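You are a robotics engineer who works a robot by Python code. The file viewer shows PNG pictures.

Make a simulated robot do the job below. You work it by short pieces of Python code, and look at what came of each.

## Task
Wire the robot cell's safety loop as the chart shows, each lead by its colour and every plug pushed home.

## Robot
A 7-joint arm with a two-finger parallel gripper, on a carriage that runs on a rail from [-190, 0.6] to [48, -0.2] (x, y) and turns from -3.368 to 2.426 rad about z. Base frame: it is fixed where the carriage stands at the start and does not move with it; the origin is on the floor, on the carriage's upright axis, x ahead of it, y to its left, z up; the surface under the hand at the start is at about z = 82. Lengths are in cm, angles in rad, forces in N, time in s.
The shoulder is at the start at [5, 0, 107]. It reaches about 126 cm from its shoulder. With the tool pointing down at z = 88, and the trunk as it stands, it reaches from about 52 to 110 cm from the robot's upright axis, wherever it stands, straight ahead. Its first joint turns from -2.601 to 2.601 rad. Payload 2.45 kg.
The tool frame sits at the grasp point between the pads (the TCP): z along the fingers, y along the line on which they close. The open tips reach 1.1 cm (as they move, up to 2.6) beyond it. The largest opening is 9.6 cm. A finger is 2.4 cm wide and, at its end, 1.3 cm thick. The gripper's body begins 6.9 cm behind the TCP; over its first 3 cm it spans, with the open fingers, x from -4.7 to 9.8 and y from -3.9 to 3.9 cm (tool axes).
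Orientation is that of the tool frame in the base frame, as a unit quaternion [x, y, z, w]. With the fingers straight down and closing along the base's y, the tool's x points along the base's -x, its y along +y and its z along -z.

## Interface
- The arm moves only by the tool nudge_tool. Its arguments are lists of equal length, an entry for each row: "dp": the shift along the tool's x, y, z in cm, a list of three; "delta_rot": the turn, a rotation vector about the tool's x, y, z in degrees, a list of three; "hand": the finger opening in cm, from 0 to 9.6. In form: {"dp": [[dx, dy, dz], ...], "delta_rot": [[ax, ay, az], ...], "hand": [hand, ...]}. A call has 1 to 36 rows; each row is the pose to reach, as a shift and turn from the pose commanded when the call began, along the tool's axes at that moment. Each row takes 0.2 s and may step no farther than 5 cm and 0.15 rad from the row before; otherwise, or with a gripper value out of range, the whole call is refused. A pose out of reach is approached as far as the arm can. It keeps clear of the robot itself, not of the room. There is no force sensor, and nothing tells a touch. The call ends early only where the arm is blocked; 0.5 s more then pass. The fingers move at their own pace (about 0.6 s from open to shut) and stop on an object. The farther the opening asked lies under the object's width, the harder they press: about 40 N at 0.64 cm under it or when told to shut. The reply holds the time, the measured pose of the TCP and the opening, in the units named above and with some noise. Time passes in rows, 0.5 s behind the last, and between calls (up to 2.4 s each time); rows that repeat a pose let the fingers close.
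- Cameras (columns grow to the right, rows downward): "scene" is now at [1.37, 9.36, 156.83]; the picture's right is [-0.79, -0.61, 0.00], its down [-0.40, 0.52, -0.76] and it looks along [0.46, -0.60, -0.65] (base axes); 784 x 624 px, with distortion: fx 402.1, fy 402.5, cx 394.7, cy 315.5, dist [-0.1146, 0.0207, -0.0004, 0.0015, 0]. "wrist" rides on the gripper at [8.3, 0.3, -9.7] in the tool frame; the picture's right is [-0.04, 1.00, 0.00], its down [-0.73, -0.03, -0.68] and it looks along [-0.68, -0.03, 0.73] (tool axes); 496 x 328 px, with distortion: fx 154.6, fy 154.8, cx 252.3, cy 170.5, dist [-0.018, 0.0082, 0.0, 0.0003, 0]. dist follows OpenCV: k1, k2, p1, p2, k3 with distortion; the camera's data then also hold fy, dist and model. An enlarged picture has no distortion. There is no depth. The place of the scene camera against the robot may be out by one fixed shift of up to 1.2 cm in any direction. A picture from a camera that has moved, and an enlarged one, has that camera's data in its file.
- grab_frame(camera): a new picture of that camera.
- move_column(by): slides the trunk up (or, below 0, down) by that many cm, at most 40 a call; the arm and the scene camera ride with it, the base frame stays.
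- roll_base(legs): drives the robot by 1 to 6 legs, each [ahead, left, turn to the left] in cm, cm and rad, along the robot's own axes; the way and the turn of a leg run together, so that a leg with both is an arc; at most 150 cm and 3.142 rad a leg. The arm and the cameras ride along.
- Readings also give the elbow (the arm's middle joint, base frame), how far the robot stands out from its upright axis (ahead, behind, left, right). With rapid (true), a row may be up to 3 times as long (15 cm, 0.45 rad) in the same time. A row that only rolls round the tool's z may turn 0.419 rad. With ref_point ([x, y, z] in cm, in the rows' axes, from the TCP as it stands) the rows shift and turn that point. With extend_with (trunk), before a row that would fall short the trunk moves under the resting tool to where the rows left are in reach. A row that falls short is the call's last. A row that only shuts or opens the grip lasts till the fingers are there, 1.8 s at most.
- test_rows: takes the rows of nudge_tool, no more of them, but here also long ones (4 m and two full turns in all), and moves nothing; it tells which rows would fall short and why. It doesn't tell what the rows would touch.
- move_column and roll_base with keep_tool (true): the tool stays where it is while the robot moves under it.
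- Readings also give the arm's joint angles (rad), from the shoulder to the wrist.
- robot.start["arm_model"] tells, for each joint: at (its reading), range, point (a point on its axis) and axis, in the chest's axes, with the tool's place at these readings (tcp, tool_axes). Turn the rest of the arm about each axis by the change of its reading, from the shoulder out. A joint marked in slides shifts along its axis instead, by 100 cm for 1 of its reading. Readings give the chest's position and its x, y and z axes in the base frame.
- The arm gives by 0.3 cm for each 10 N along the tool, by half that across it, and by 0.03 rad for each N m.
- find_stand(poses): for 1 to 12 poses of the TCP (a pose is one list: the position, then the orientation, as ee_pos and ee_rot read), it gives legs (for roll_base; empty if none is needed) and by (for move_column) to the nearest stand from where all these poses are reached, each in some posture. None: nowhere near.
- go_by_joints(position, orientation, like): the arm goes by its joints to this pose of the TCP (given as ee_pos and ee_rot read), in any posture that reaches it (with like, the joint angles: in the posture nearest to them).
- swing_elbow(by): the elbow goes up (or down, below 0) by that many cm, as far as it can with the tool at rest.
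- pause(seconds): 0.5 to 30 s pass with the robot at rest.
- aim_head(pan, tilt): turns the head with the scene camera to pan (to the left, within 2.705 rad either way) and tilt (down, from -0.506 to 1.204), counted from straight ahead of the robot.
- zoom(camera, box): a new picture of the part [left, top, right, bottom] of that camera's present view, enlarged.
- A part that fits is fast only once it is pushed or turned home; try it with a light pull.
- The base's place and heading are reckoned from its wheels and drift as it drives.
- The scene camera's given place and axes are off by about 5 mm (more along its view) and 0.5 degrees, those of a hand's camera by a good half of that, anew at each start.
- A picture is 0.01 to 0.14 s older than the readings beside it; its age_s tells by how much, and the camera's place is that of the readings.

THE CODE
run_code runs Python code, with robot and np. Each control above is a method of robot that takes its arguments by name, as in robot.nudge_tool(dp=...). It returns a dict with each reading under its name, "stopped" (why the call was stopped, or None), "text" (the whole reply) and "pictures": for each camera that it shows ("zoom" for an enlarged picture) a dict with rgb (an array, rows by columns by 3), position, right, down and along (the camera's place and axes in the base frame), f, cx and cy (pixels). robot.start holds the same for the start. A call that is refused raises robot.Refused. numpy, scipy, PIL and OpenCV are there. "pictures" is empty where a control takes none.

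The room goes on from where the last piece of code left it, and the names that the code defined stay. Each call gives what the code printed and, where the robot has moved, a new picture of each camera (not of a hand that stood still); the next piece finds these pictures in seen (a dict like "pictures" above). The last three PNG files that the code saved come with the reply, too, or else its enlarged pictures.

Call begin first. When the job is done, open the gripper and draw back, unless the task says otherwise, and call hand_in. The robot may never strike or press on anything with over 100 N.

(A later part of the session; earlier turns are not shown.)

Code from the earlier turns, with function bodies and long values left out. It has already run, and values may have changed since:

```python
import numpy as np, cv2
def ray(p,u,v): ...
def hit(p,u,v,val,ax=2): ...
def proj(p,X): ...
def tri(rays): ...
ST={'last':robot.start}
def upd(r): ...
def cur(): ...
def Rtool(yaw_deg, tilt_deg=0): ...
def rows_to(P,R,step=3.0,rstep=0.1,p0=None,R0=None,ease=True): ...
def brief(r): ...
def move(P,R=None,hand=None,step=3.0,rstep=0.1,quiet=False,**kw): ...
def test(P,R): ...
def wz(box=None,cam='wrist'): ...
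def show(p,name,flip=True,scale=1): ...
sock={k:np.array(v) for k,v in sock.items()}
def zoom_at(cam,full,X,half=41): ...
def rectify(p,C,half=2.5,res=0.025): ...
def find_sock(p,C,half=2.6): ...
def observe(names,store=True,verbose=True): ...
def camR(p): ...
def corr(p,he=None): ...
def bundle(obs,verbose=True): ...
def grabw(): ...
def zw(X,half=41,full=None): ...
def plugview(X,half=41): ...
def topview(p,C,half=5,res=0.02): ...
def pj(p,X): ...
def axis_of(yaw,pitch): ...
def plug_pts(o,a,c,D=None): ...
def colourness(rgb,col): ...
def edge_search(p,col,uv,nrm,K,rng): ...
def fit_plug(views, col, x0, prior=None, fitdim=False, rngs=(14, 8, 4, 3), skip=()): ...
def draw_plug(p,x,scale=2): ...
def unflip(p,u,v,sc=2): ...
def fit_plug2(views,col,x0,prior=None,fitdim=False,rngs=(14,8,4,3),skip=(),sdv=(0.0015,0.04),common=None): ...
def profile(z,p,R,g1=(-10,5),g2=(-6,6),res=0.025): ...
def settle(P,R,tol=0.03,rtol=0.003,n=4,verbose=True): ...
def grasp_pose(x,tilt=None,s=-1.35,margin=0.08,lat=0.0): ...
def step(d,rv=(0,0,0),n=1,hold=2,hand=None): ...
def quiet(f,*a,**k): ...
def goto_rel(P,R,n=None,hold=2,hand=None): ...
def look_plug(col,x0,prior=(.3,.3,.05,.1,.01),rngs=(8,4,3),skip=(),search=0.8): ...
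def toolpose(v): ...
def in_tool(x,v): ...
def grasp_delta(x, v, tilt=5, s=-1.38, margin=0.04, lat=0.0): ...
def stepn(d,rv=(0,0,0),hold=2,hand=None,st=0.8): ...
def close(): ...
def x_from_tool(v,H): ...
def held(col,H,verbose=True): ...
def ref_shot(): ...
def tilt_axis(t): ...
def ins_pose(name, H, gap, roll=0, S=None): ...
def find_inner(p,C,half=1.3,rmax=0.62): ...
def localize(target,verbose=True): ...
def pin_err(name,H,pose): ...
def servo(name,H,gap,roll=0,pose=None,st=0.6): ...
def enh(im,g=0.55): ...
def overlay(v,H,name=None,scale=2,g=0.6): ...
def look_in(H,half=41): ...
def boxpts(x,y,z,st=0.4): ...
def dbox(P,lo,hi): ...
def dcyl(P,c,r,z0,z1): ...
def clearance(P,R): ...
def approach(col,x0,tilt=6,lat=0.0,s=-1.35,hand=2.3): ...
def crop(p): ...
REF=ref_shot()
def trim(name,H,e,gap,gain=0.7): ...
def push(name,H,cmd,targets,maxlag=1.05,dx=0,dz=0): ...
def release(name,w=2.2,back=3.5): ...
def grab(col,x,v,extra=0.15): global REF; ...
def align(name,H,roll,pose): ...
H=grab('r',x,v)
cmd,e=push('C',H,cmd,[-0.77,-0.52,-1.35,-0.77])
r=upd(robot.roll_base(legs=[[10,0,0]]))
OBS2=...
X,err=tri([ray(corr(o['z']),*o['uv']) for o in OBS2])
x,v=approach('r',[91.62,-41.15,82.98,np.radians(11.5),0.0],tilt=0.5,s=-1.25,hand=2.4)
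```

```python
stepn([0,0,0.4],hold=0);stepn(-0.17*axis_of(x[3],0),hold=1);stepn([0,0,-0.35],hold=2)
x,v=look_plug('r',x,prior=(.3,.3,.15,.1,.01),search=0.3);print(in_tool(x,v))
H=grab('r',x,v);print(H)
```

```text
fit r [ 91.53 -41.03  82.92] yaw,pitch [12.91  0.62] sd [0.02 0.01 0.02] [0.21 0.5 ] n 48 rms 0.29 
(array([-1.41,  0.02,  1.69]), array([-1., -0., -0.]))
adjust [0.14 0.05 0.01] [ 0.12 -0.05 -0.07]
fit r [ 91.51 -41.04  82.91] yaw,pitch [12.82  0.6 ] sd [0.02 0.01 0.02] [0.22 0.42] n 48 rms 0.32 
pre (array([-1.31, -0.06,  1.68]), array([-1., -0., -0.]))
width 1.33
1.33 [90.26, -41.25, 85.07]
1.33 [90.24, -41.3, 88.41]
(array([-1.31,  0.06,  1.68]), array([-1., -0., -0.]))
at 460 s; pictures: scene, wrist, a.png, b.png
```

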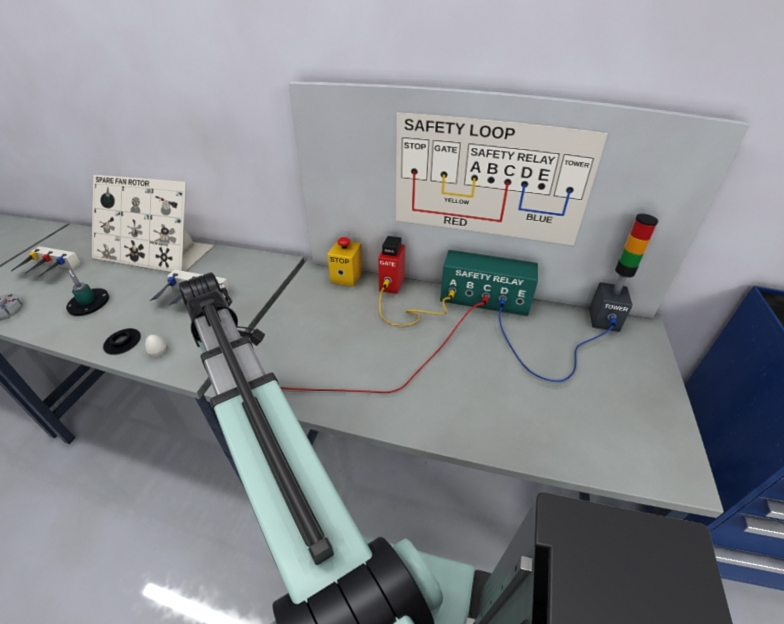

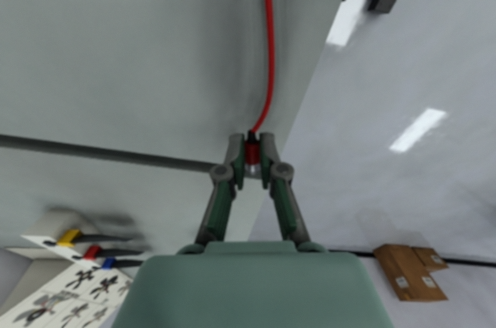

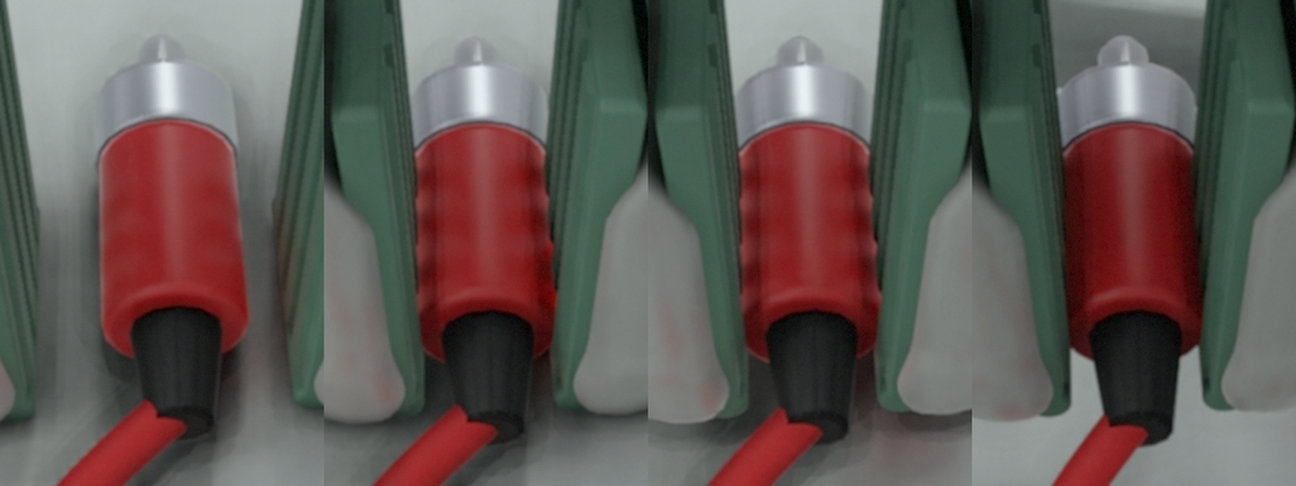

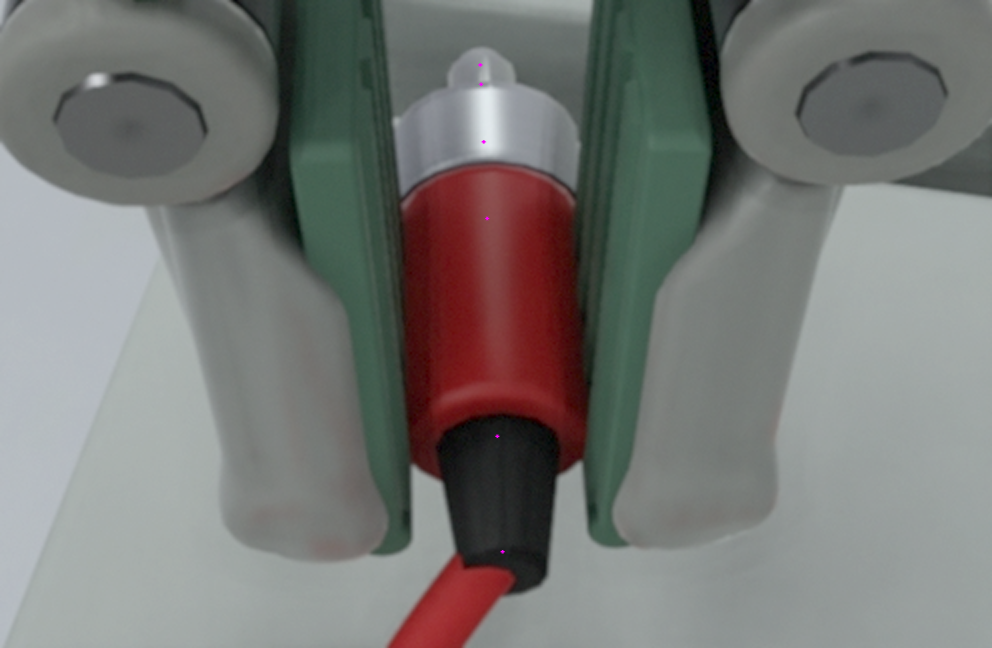

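```python
H=(np.array([-1.26,0.06,1.69]),tilt_axis(-0.2));ROLL=53
print(clearance(*ins_pose('STOP',H,-0.95,ROLL)))
move([85,-55,90],Rtool(-35,0),step=1.3,rstep=0.07,quiet=True)
P,R=ins_pose('STOP',H,11,0);move(P+[0,0,1.5],R,step=1.3,rstep=0.07,quiet=True)
P,R=ins_pose('STOP',H,7,ROLL);move(P+[0,0,1],R,step=1.3,rstep=0.07,quiet=True)
P,R=ins_pose('STOP',H,4,ROLL);move(P,R,step=1.0);step([0,0,0],hold=1)
test(*ins_pose('STOP',H,-1.8,ROLL))
pose=localize('STOP');pin_err('STOP',H,pose)
v=ref_shot();show(np.hstack([REF['rgb'],v['rgb']]),'a.png',True,1.5)
pose,e=servo('STOP',H,2.2,ROLL,pose=pose)
S=robot.grab_frame(camera='scene')['pictures']['scene'];z=zoom_at('scene',S,[83,-85,92],65);show(z,'c.png',False)
```

```text
{'stopbox': 0.6, 'button': 2.9, 'table': 2.4}
t 470.6 pos [81.26, -79.32, 88.21] rot [0.634, 0.632, -0.311, -0.32] w 1.37 q [0.969, 1.511, 0.251, 0.251, -0.806, -2.007, 0.436] stopped None
every row is in reach
  seen [('STOP', 0.97)] corr [-0.07 -0.    0.  ] [ 0.   -0.06  0.01] cost 0.6
  pin dx 0.02 gap 4.09 dz 0.13  axis yaw -0.2 pitch -0.5
  seen [('STOP', 0.9)] corr [-0.07  0.04 -0.  ] [-0.03 -0.06  0.01] cost 0.9
  pin dx 0.04 gap 2.15 dz 0.03  axis yaw -0.8 pitch -0.2
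at 473 s; pictures: scene, wrist, a.png, c.png
```

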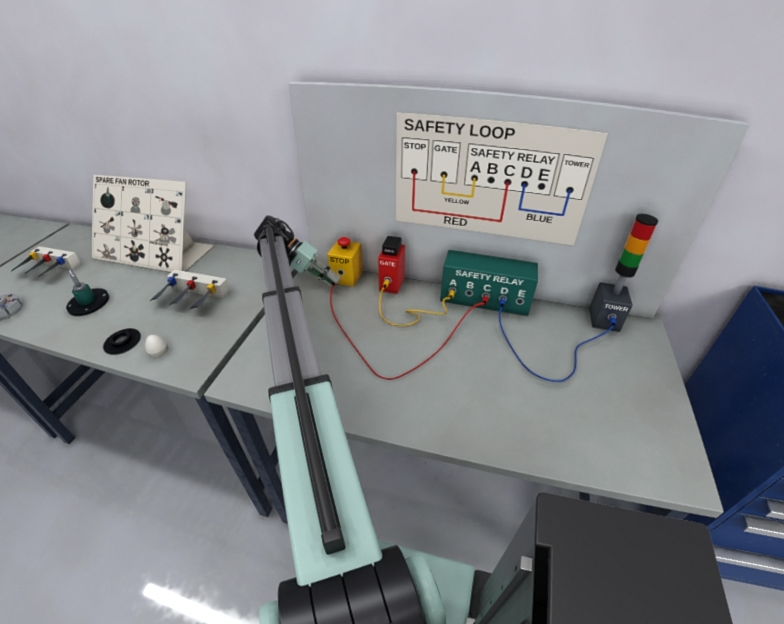

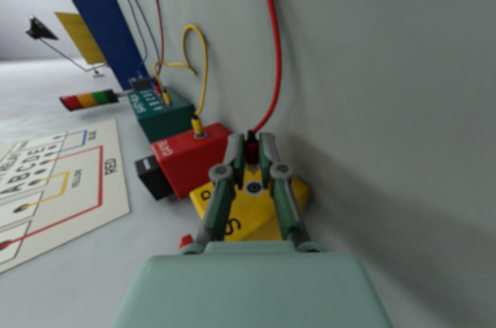

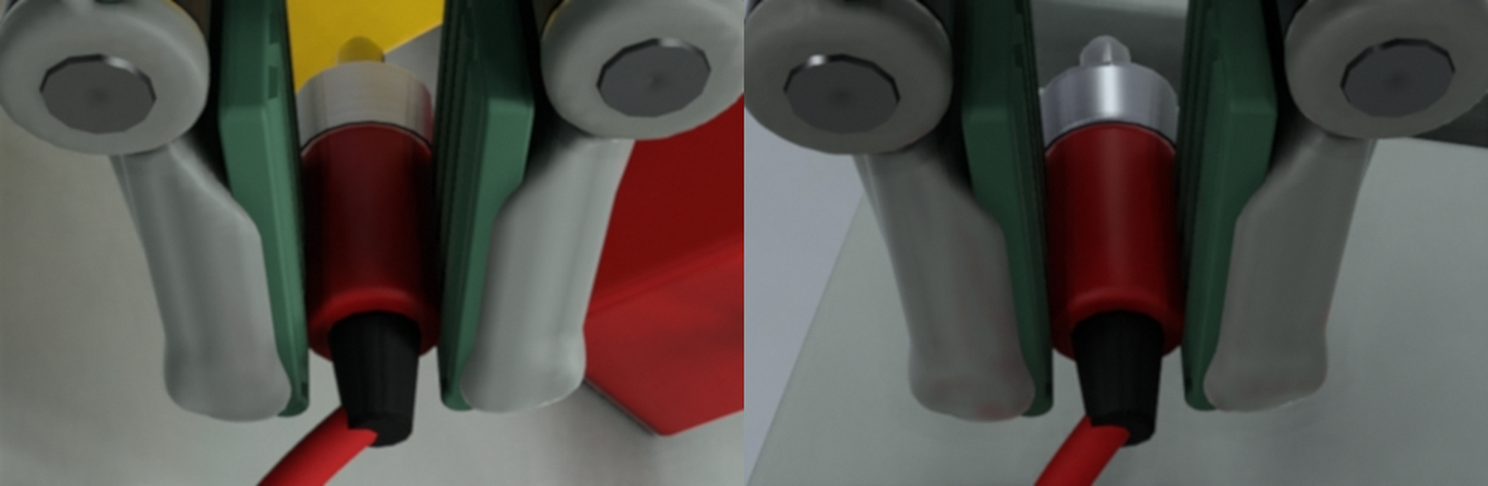

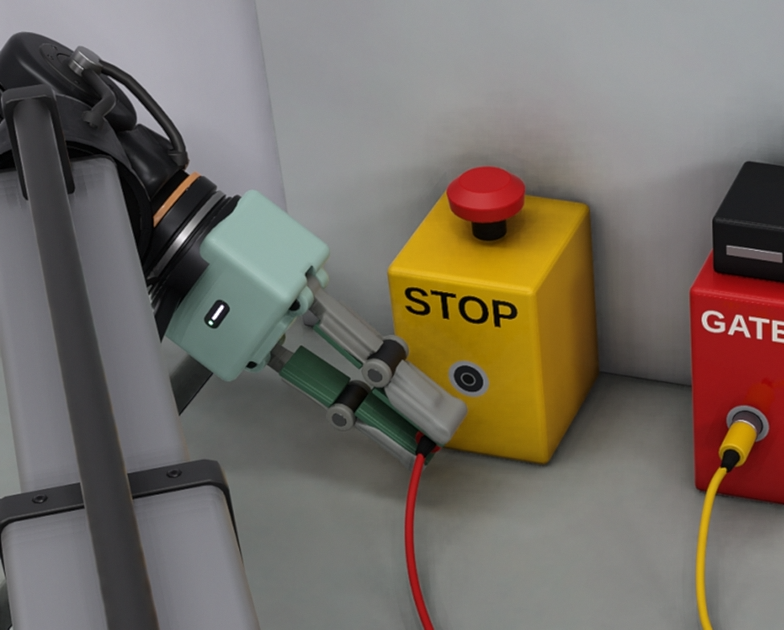

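```python
ROLL=47;print(clearance(*ins_pose('STOP',H,-0.95,ROLL)))
pose,e=servo('STOP',H,2.6,ROLL,pose=pose);brief(ST['last'])
pose,e=align('STOP',H,ROLL,pose);brief(ST['last'])
S=robot.grab_frame(camera='scene')['pictures']['scene'];z=zoom_at('scene',S,[83,-85,92],65);show(z,'c.png',False)
```

```text
{'stopbox': 0.6, 'button': 2.2, 'table': 2.5}
  seen [('STOP', 0.95)] corr [-0.08  0.01 -0.  ] [-0.01 -0.06  0.01] cost 0.8
  pin dx -0.04 gap 2.44 dz -0.01  axis yaw 0.3 pitch 0.0
t 473.7 pos [81.07, -80.88, 88.32] rot [0.647, 0.651, -0.281, -0.282] w 1.37 q [0.99, 1.531, 0.251, 0.251, -0.719, -1.948, 0.443] stopped None
  seen [('STOP', 0.88)] corr [-0.03 -0.08  0.01] [ 0.07 -0.03  0.  ] cost 1.1
  pin dx -0.01 gap 1.92 dz -0.02  axis yaw 0.3 pitch 0.1
  seen [('STOP', 0.88)] corr [-0.01 -0.01  0.  ] [ 0.01 -0.01  0.  ] cost 0.0
  pin dx 0.02 gap 0.96 dz -0.06  axis yaw 0.3 pitch 0.1
  seen [('STOP', 0.75)] corr [-0.03 -0.1   0.  ] [ 0.07 -0.02 -0.  ] cost 1.3
  pin dx 0.04 gap 0.53 dz 0.11  axis yaw 0.3 pitch 0.0
  seen [('STOP', 0.86)] corr [-0.08  0.01  0.  ] [-0.   -0.06  0.  ] cost 0.7
  pin dx -0.14 gap 0.39 dz -0.08  axis yaw 0.4 pitch 0.1
  seen [('STOP', 0.76)] corr [-0.01 -0.05  0.  ] [ 0.03 -0.01 -0.  ] cost 0.3
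  pin dx -0.00 gap 0.48 dz 0.06  axis yaw 0.3 pitch 0.0
t 479.0 pos [81.02, -82.88, 88.28] rot [0.647, 0.651, -0.281, -0.282] w 1.37 q [1.0, 1.531, 0.26, 0.26, -0.724, -1.943, 0.433] stopped None
at 479 s; pictures: scene, wrist, b.png, c.png
```

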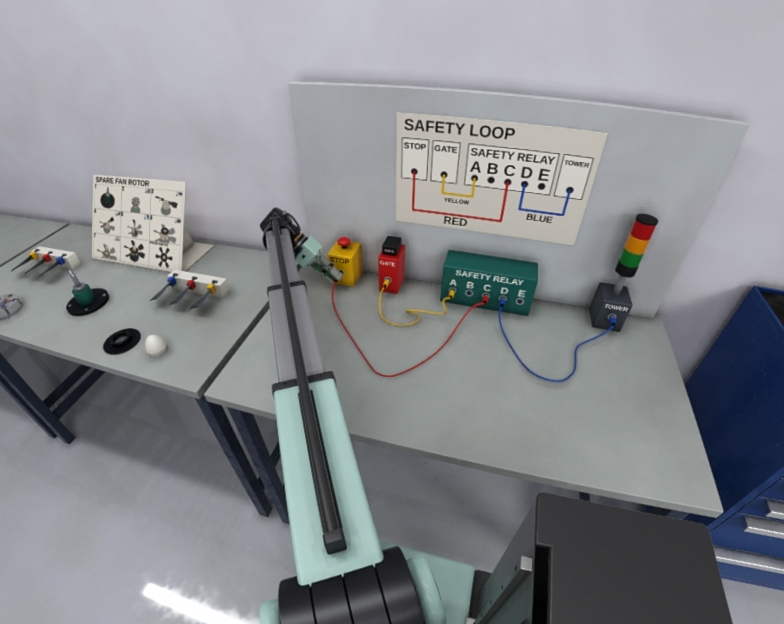

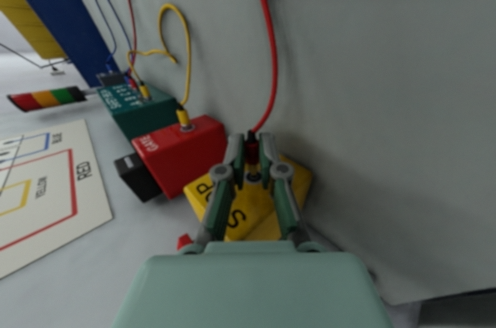

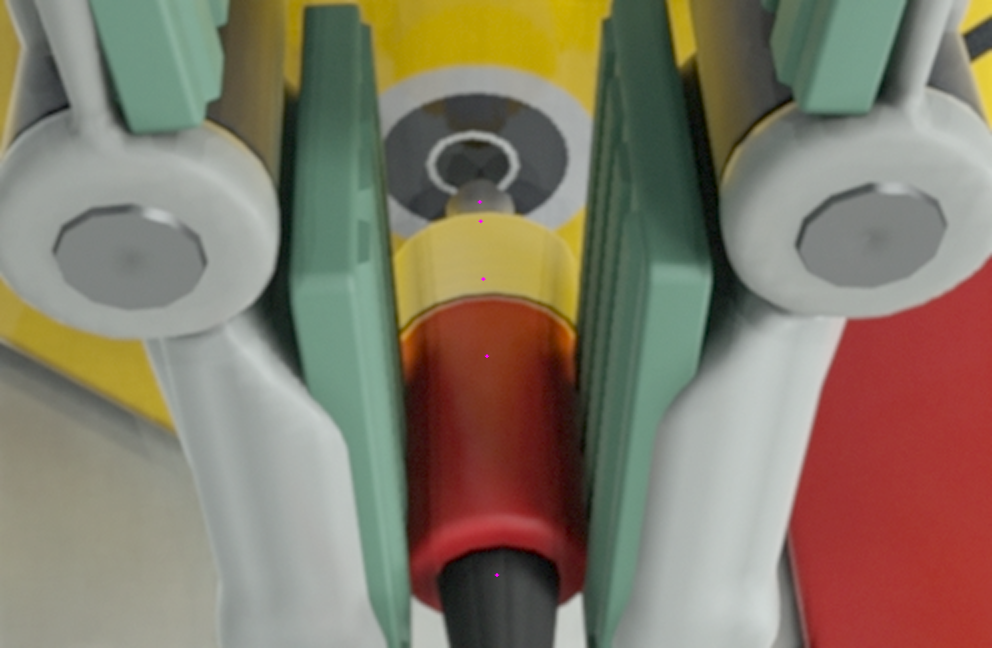

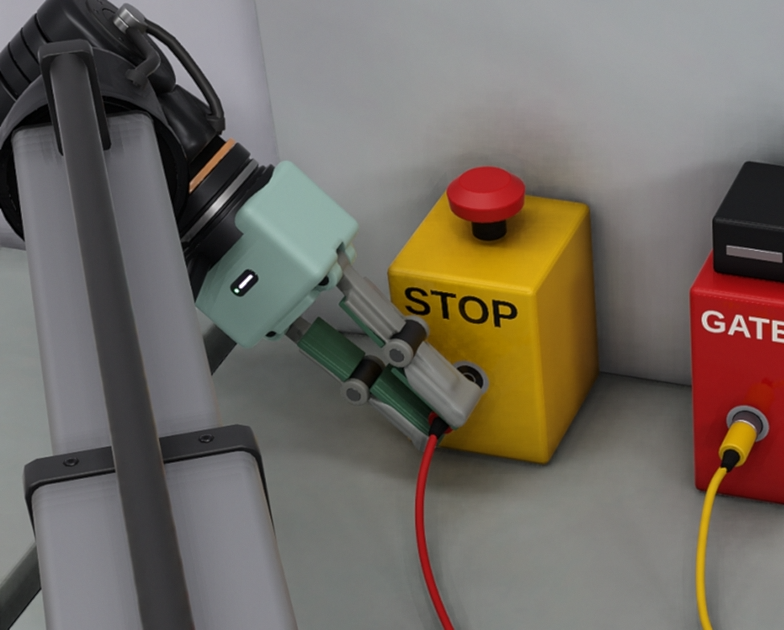

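```python
cmd,e=push('STOP',H,0.42,[-0.2,-0.6,-0.95,-1.25,-1.55],dx=0.02,dz=-0.03,maxlag=1.15)
```

```text
cmd gap -0.20 w 1.37  pin dx 0.03 gap -0.00 dz 0.10  axis yaw 0.1 pitch -0.2
cmd gap -0.60 w 1.37  pin dx 0.06 gap -0.17 dz 0.00  axis yaw 0.0 pitch -0.2
cmd gap -0.95 w 1.37  pin dx 0.03 gap -0.44 dz -0.05  axis yaw 0.1 pitch -0.4
cmd gap -1.25 w 1.37  pin dx 0.03 gap -0.88 dz 0.04  axis yaw -0.0 pitch -0.3
cmd gap -1.55 w 1.37  pin dx 0.02 gap -0.87 dz -0.01  axis yaw -0.3 pitch -0.5
at 484 s; pictures: scene, wrist, a.png
```

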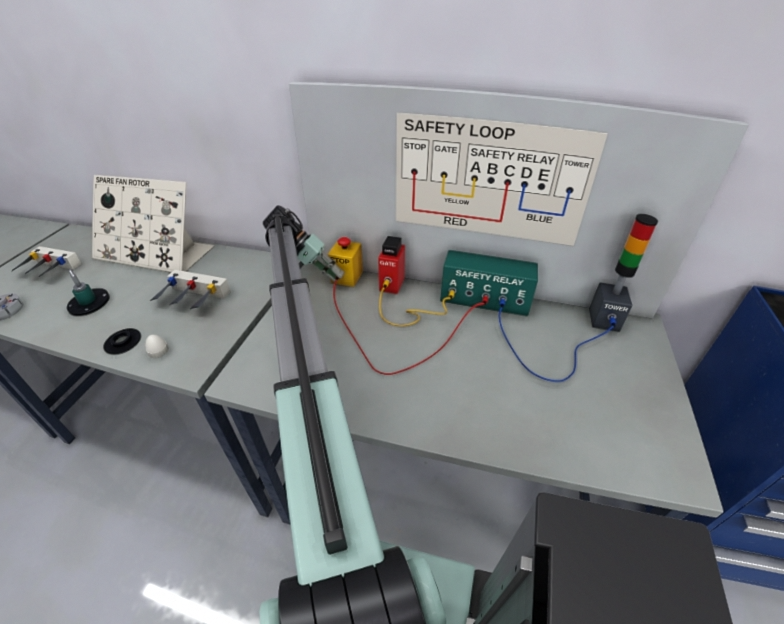

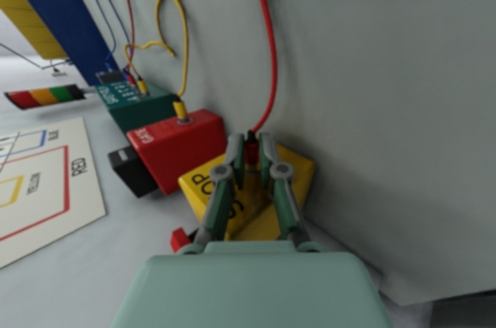

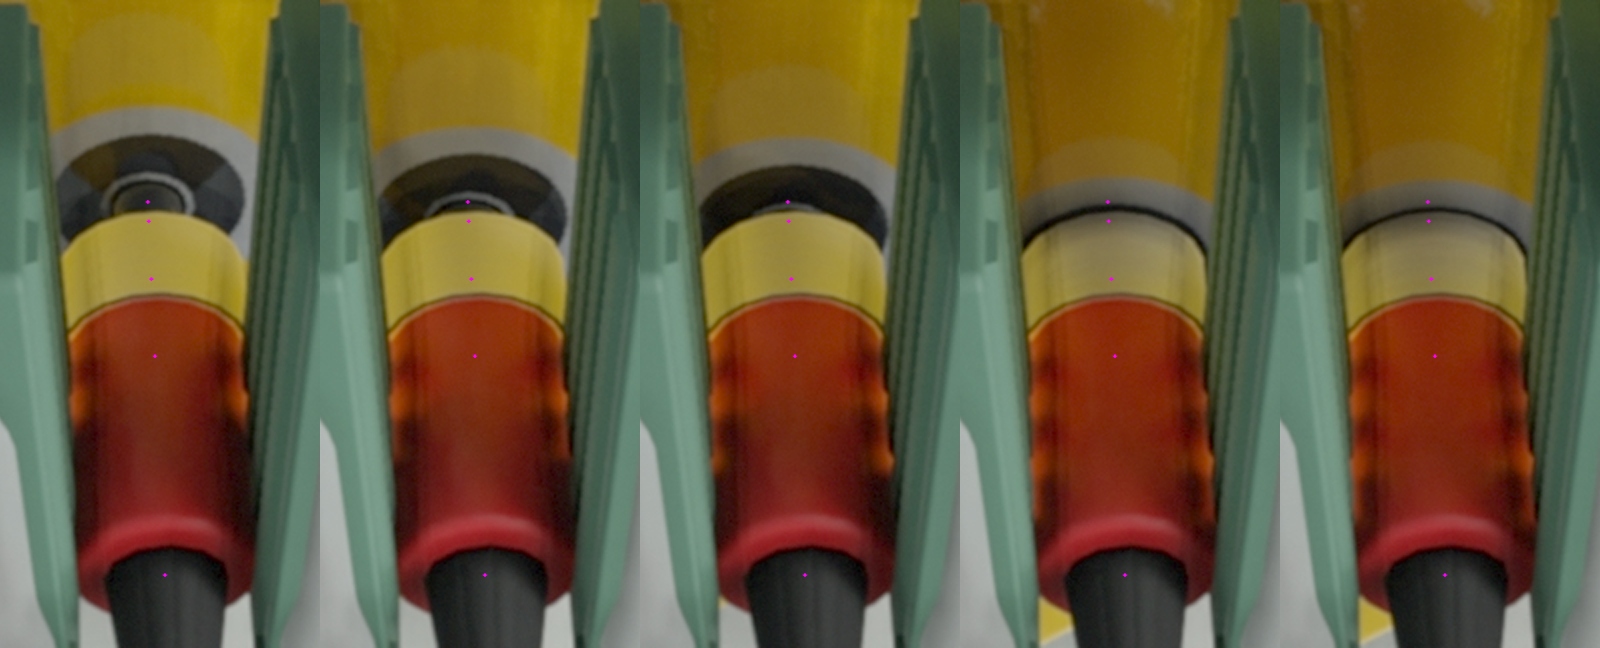

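```python
cmd,e=push('STOP',H,cmd,[-0.82,-0.58,-1.4,-0.82],maxlag=1.15)
release('STOP')
move([82,-72,100],Rtool(-90,5),step=2)
S=robot.grab_frame(camera='scene')['pictures']['scene'];z=zoom_at('scene',S,[42,-80,86],165);show(z,'c.png',False)
```

```text
cmd gap -0.82 w 1.37  pin dx 0.12 gap -0.83 dz -0.02  axis yaw 0.2 pitch 0.2
cmd gap -0.58 w 1.37  pin dx 0.04 gap -0.88 dz 0.05  axis yaw 0.5 pitch 0.3
cmd gap -1.40 w 1.37  pin dx 0.03 gap -0.76 dz -0.09  axis yaw -0.2 pitch -0.4
cmd gap -0.82 w 1.37  pin dx 0.09 gap -0.79 dz -0.01  axis yaw 0.2 pitch 0.1
t 495.4 pos [81.76, -71.95, 100.04] rot [0.704, 0.709, -0.026, 0.032] w 2.24 q [1.077, 1.752, 0.173, 0.173, -0.031, -1.676, 0.48] stopped None
at 495 s; pictures: scene, wrist, a.png, c.png
```

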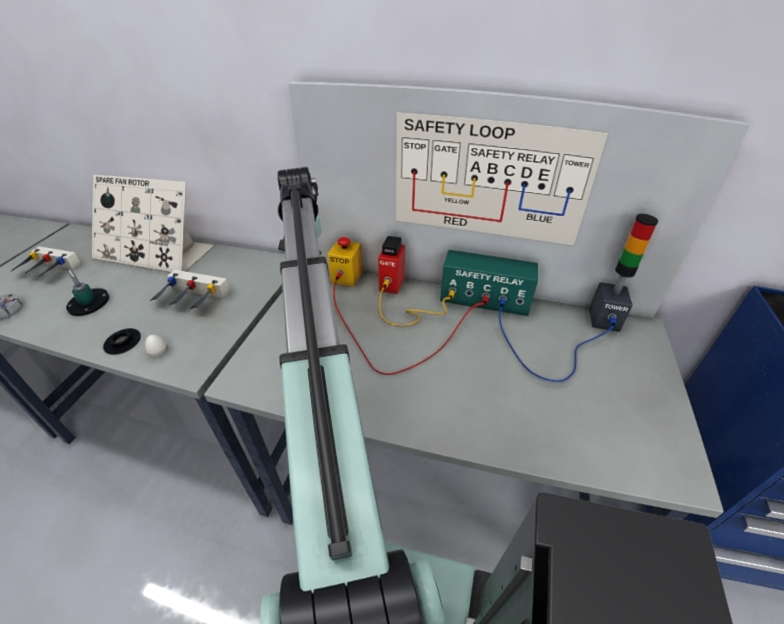

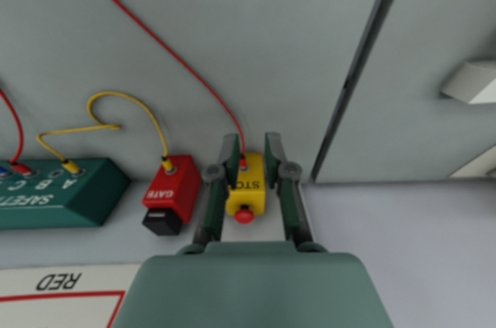

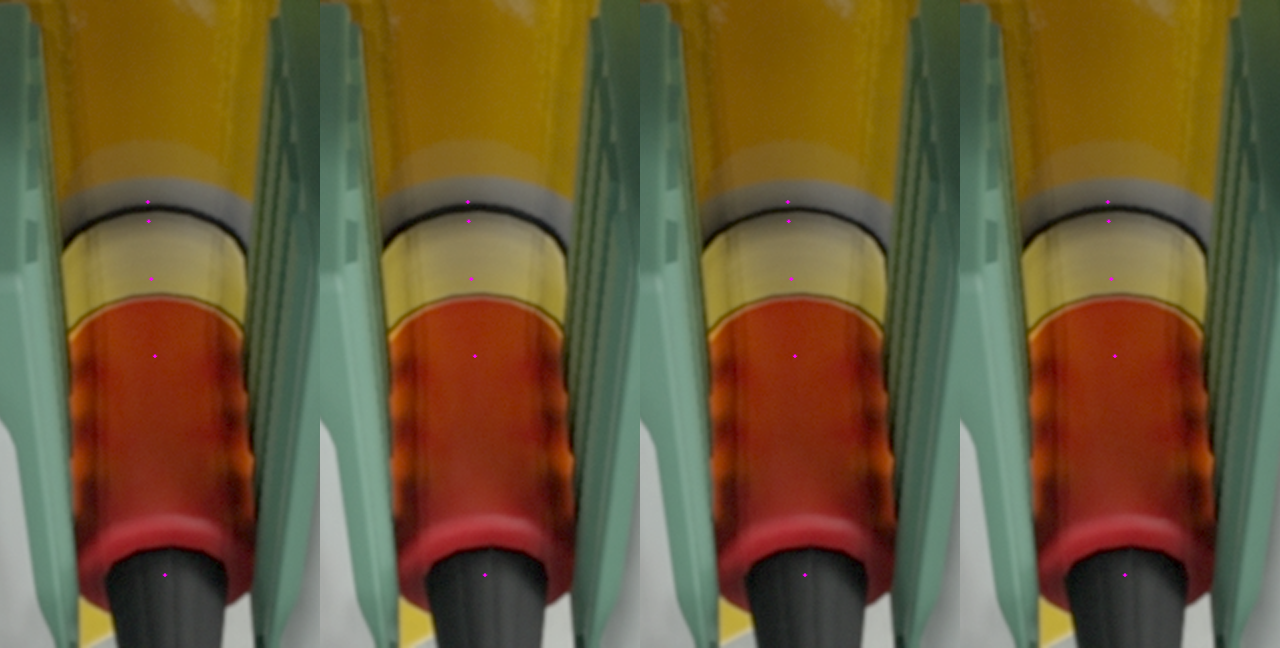

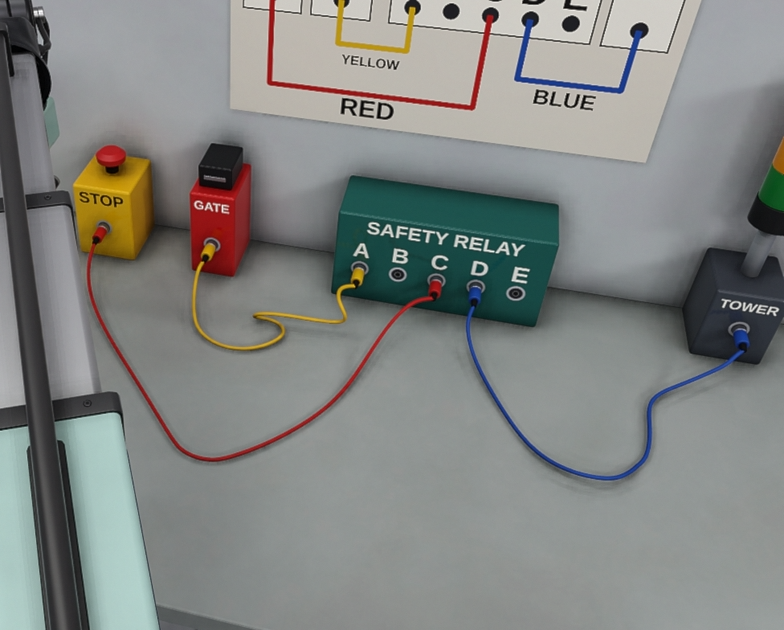

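```python
ims=[]
move([76,-74,100],Rtool(-175,0),quiet=True)
for n,c in[('STOP','r'),('GATE','y'),('A','y'),('C','r'),('D','b'),('TOWER','b')]:
    move([sock[n][0]-4.5,-78.5,98],Rtool(-175,0),quiet=True,step=2.5);step([0,0,0],hold=2)
    v=zw(sock[n]+[0,1.3,0],41)
    xa=quiet(fit_plug,[v],c,np.r_[sock[n]+[0,0.88,0],-np.pi/2,0],prior=[.2,.3,.05,.05,.05],rngs=(12,6,3));print(n,xa[:3]-sock[n],np.degrees(xa[3:]))
    im=np.ascontiguousarray(enh(v['rgb'],0.7)[::-1,::-1]);cv2.putText(im,n,(400,25),0,0.7,(255,255,255),2);ims.append(im)
show(np.vstack([np.hstack(ims[:3]),np.hstack(ims[3:])]),'a.png',False)
```

```text
STOP [-0.05  0.84  0.04] [-89.15   1.59]
GATE [-0.1   0.68  0.06] [-90.38   0.97]
A [0.11 0.81 0.12] [-89.8  -0.5]
C [0.05 0.83 0.07] [-90.08   0.76]
D [-0.04  0.79  0.09] [-89.69   0.75]
TOWER [0.03 0.81 0.06] [-89.41   1.35]
at 513 s; pictures: scene, wrist, a.png
```

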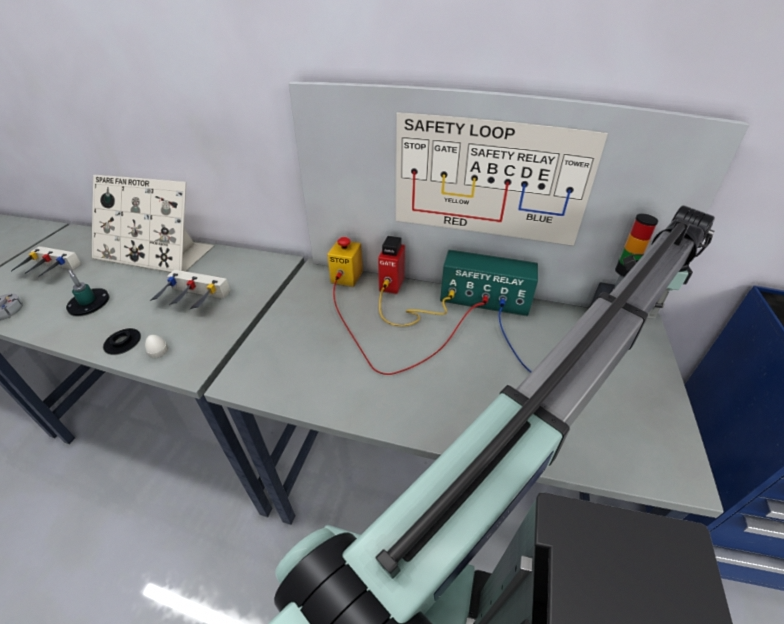

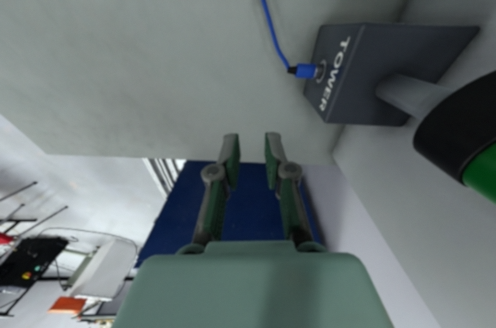

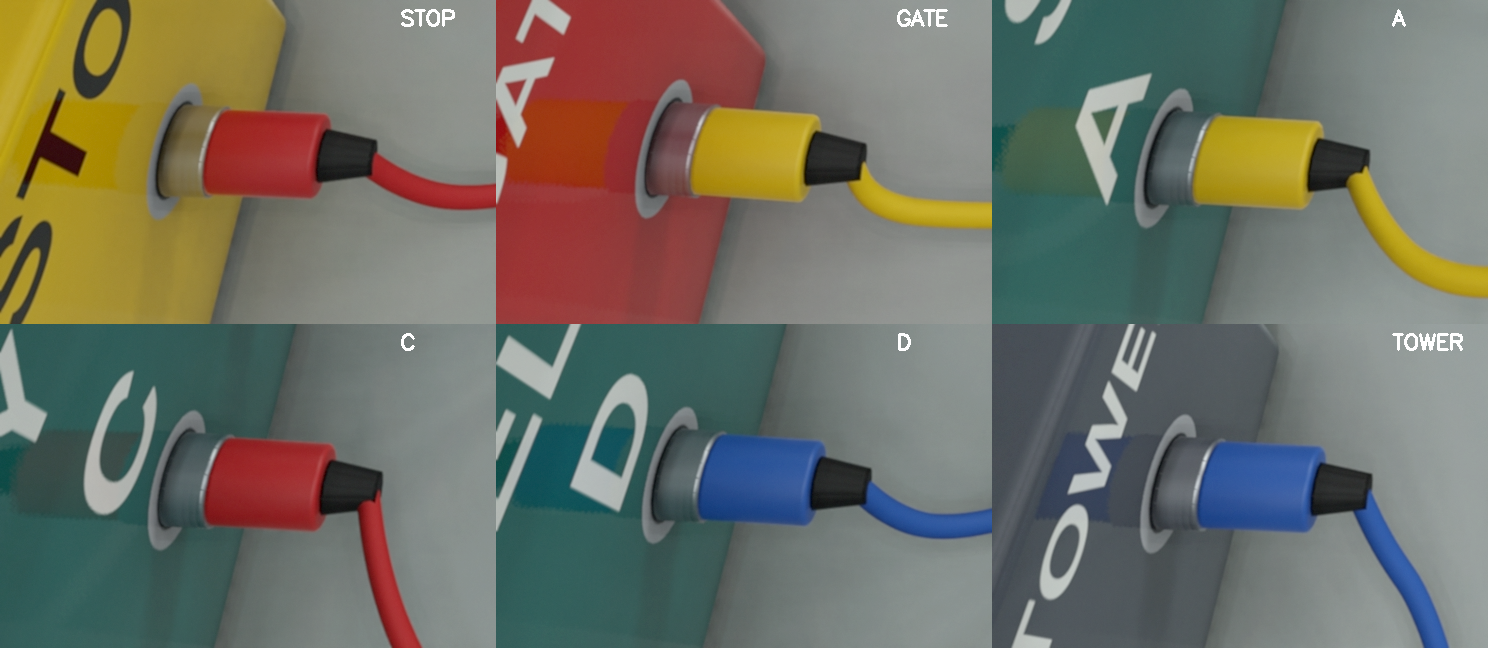

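```python
move([-4,-60,104],Rtool(-150,5),quiet=True,step=2.5)
move([-2,-50,108],Rtool(-120,10),hand=9.6,step=2.5);r=upd(robot.pause(seconds=2));brief(r)
S=robot.grab_frame(camera='scene')['pictures']['scene'];z=robot.zoom(camera='scene',box=[305,100,685,402])['pictures']['zoom'];show(z,'c.png',False,1.3)
```

```text
t 516.5 pos [-3.75, -61.54, 103.38] rot [0.97, 0.241, -0.041, 0.013] w 9.6 q [2.222, 1.801, 0.162, 0.162, -0.031, -1.723, 0.422] stopped None
t 518.5 pos [-3.75, -61.54, 103.38] rot [0.97, 0.241, -0.041, 0.013] w 9.6 q [2.222, 1.801, 0.162, 0.162, -0.031, -1.723, 0.422] stopped None
at 518 s; pictures: scene, wrist, c.png
```

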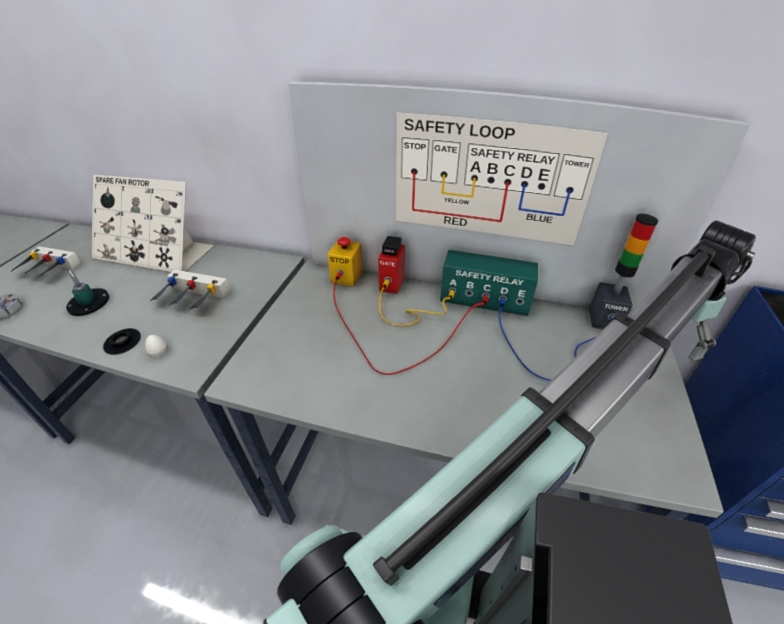

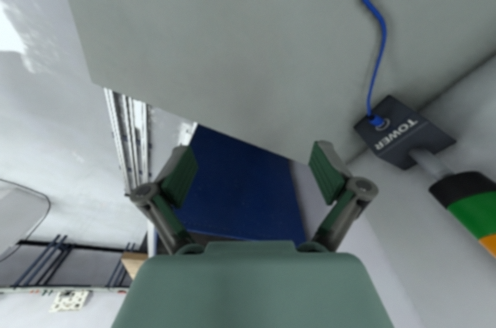

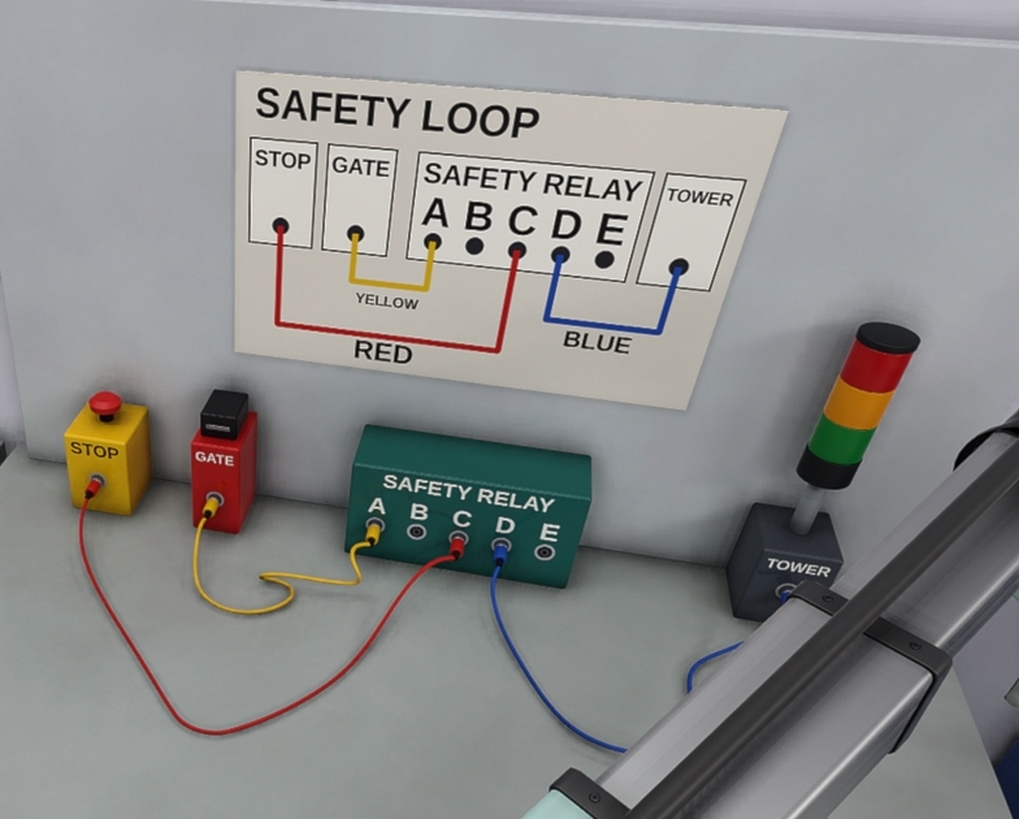

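```python
test([-2,-50,108],Rtool(-120,10))
r=move([20,-60,106],Rtool(-110,10),step=2.5)
r=move([50,-52,108],Rtool(-90,10),step=2.5);print(r['text'])
z=robot.zoom(camera='scene',box=[430,210,680,409])
```

```text
would fall short: row 1, 2 (row 1: the arm would meet the robot's body; short by 6.3 cm and 0.279 rad; no clear posture reaches the last pose from here; it does with the tool turned by [0.262, 0.454, -0.087] rad about the base axes; with extend_with the robot looks for a place from which the rows are in reach)
t 520.9 pos [19.98, -60.1, 106.01] rot [0.816, 0.571, -0.072, 0.048] w 9.6 q [1.953, 1.892, 0.091, 0.093, 0.002, -1.719, -0.037] stopped None
t 523.9 pos [50.04, -51.98, 108.07] rot [0.706, 0.702, -0.062, 0.061] w 9.6 q [1.449, 2.004, 0.037, 0.037, -0.023, -1.833, 0.117] stopped None
t: 523.9
ee_pos: [50.04, -51.98, 108.07]
ee_rot: [0.706, 0.702, -0.062, 0.061]
width: 9.6
joint angles: [1.449, 2.004, 0.037, 0.037, -0.023, -1.833, 0.117]
elbow: [49.06, -39.09, 125.22]
joints allow a turn about the tool's z of: [2.793, -2.967]
trunk travel left (down, up): [-57.5, 13.5]
robot x, y, heading: [39.67, 0.1, -0.01]
stands out: [29.7, 250.4, 22.0, 55.0]
chest position: [39.38, -0.03, 107.14]
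chest axes: [[1.0, -0.0045, 0.0], [0.0045, 1.0, 0.0], [0.0, 0.0, 1.0]]
head pan, tilt: [-1.3, 0.702]
at 524 s; pictures: scene, wrist, 1334_zoom.png
```

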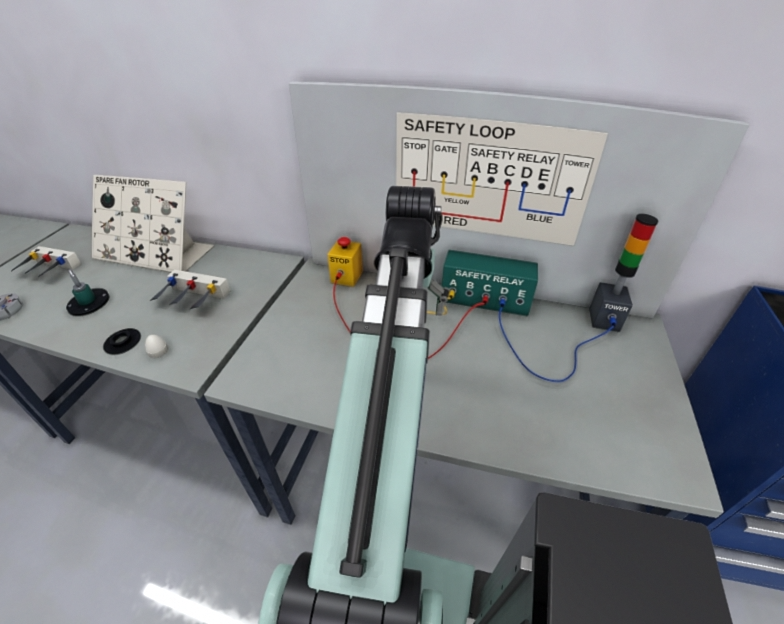

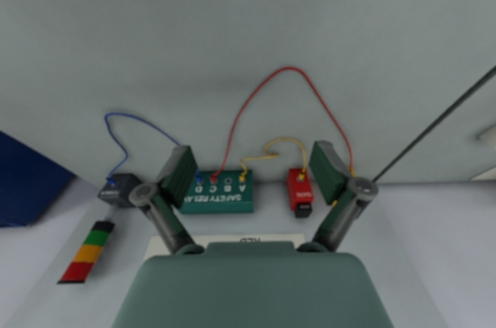

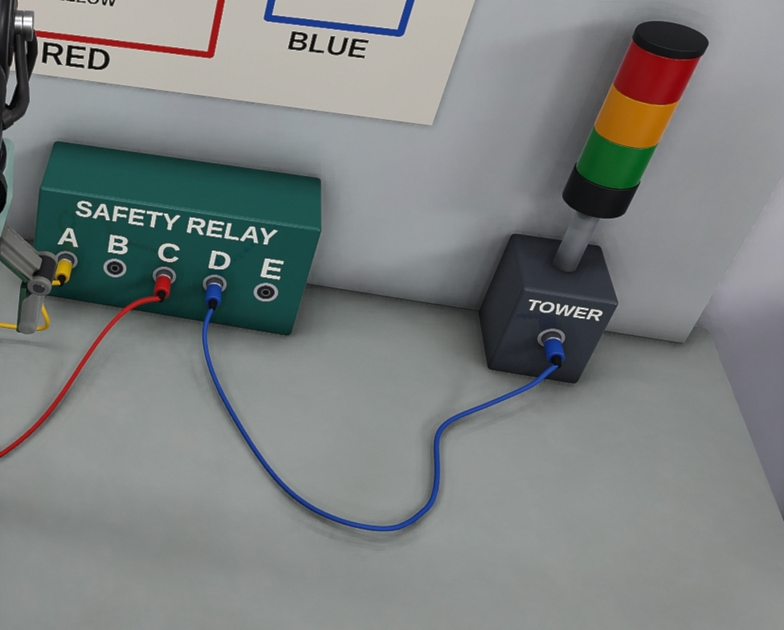

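Request:
hand_in()

```text
Handed in.
```

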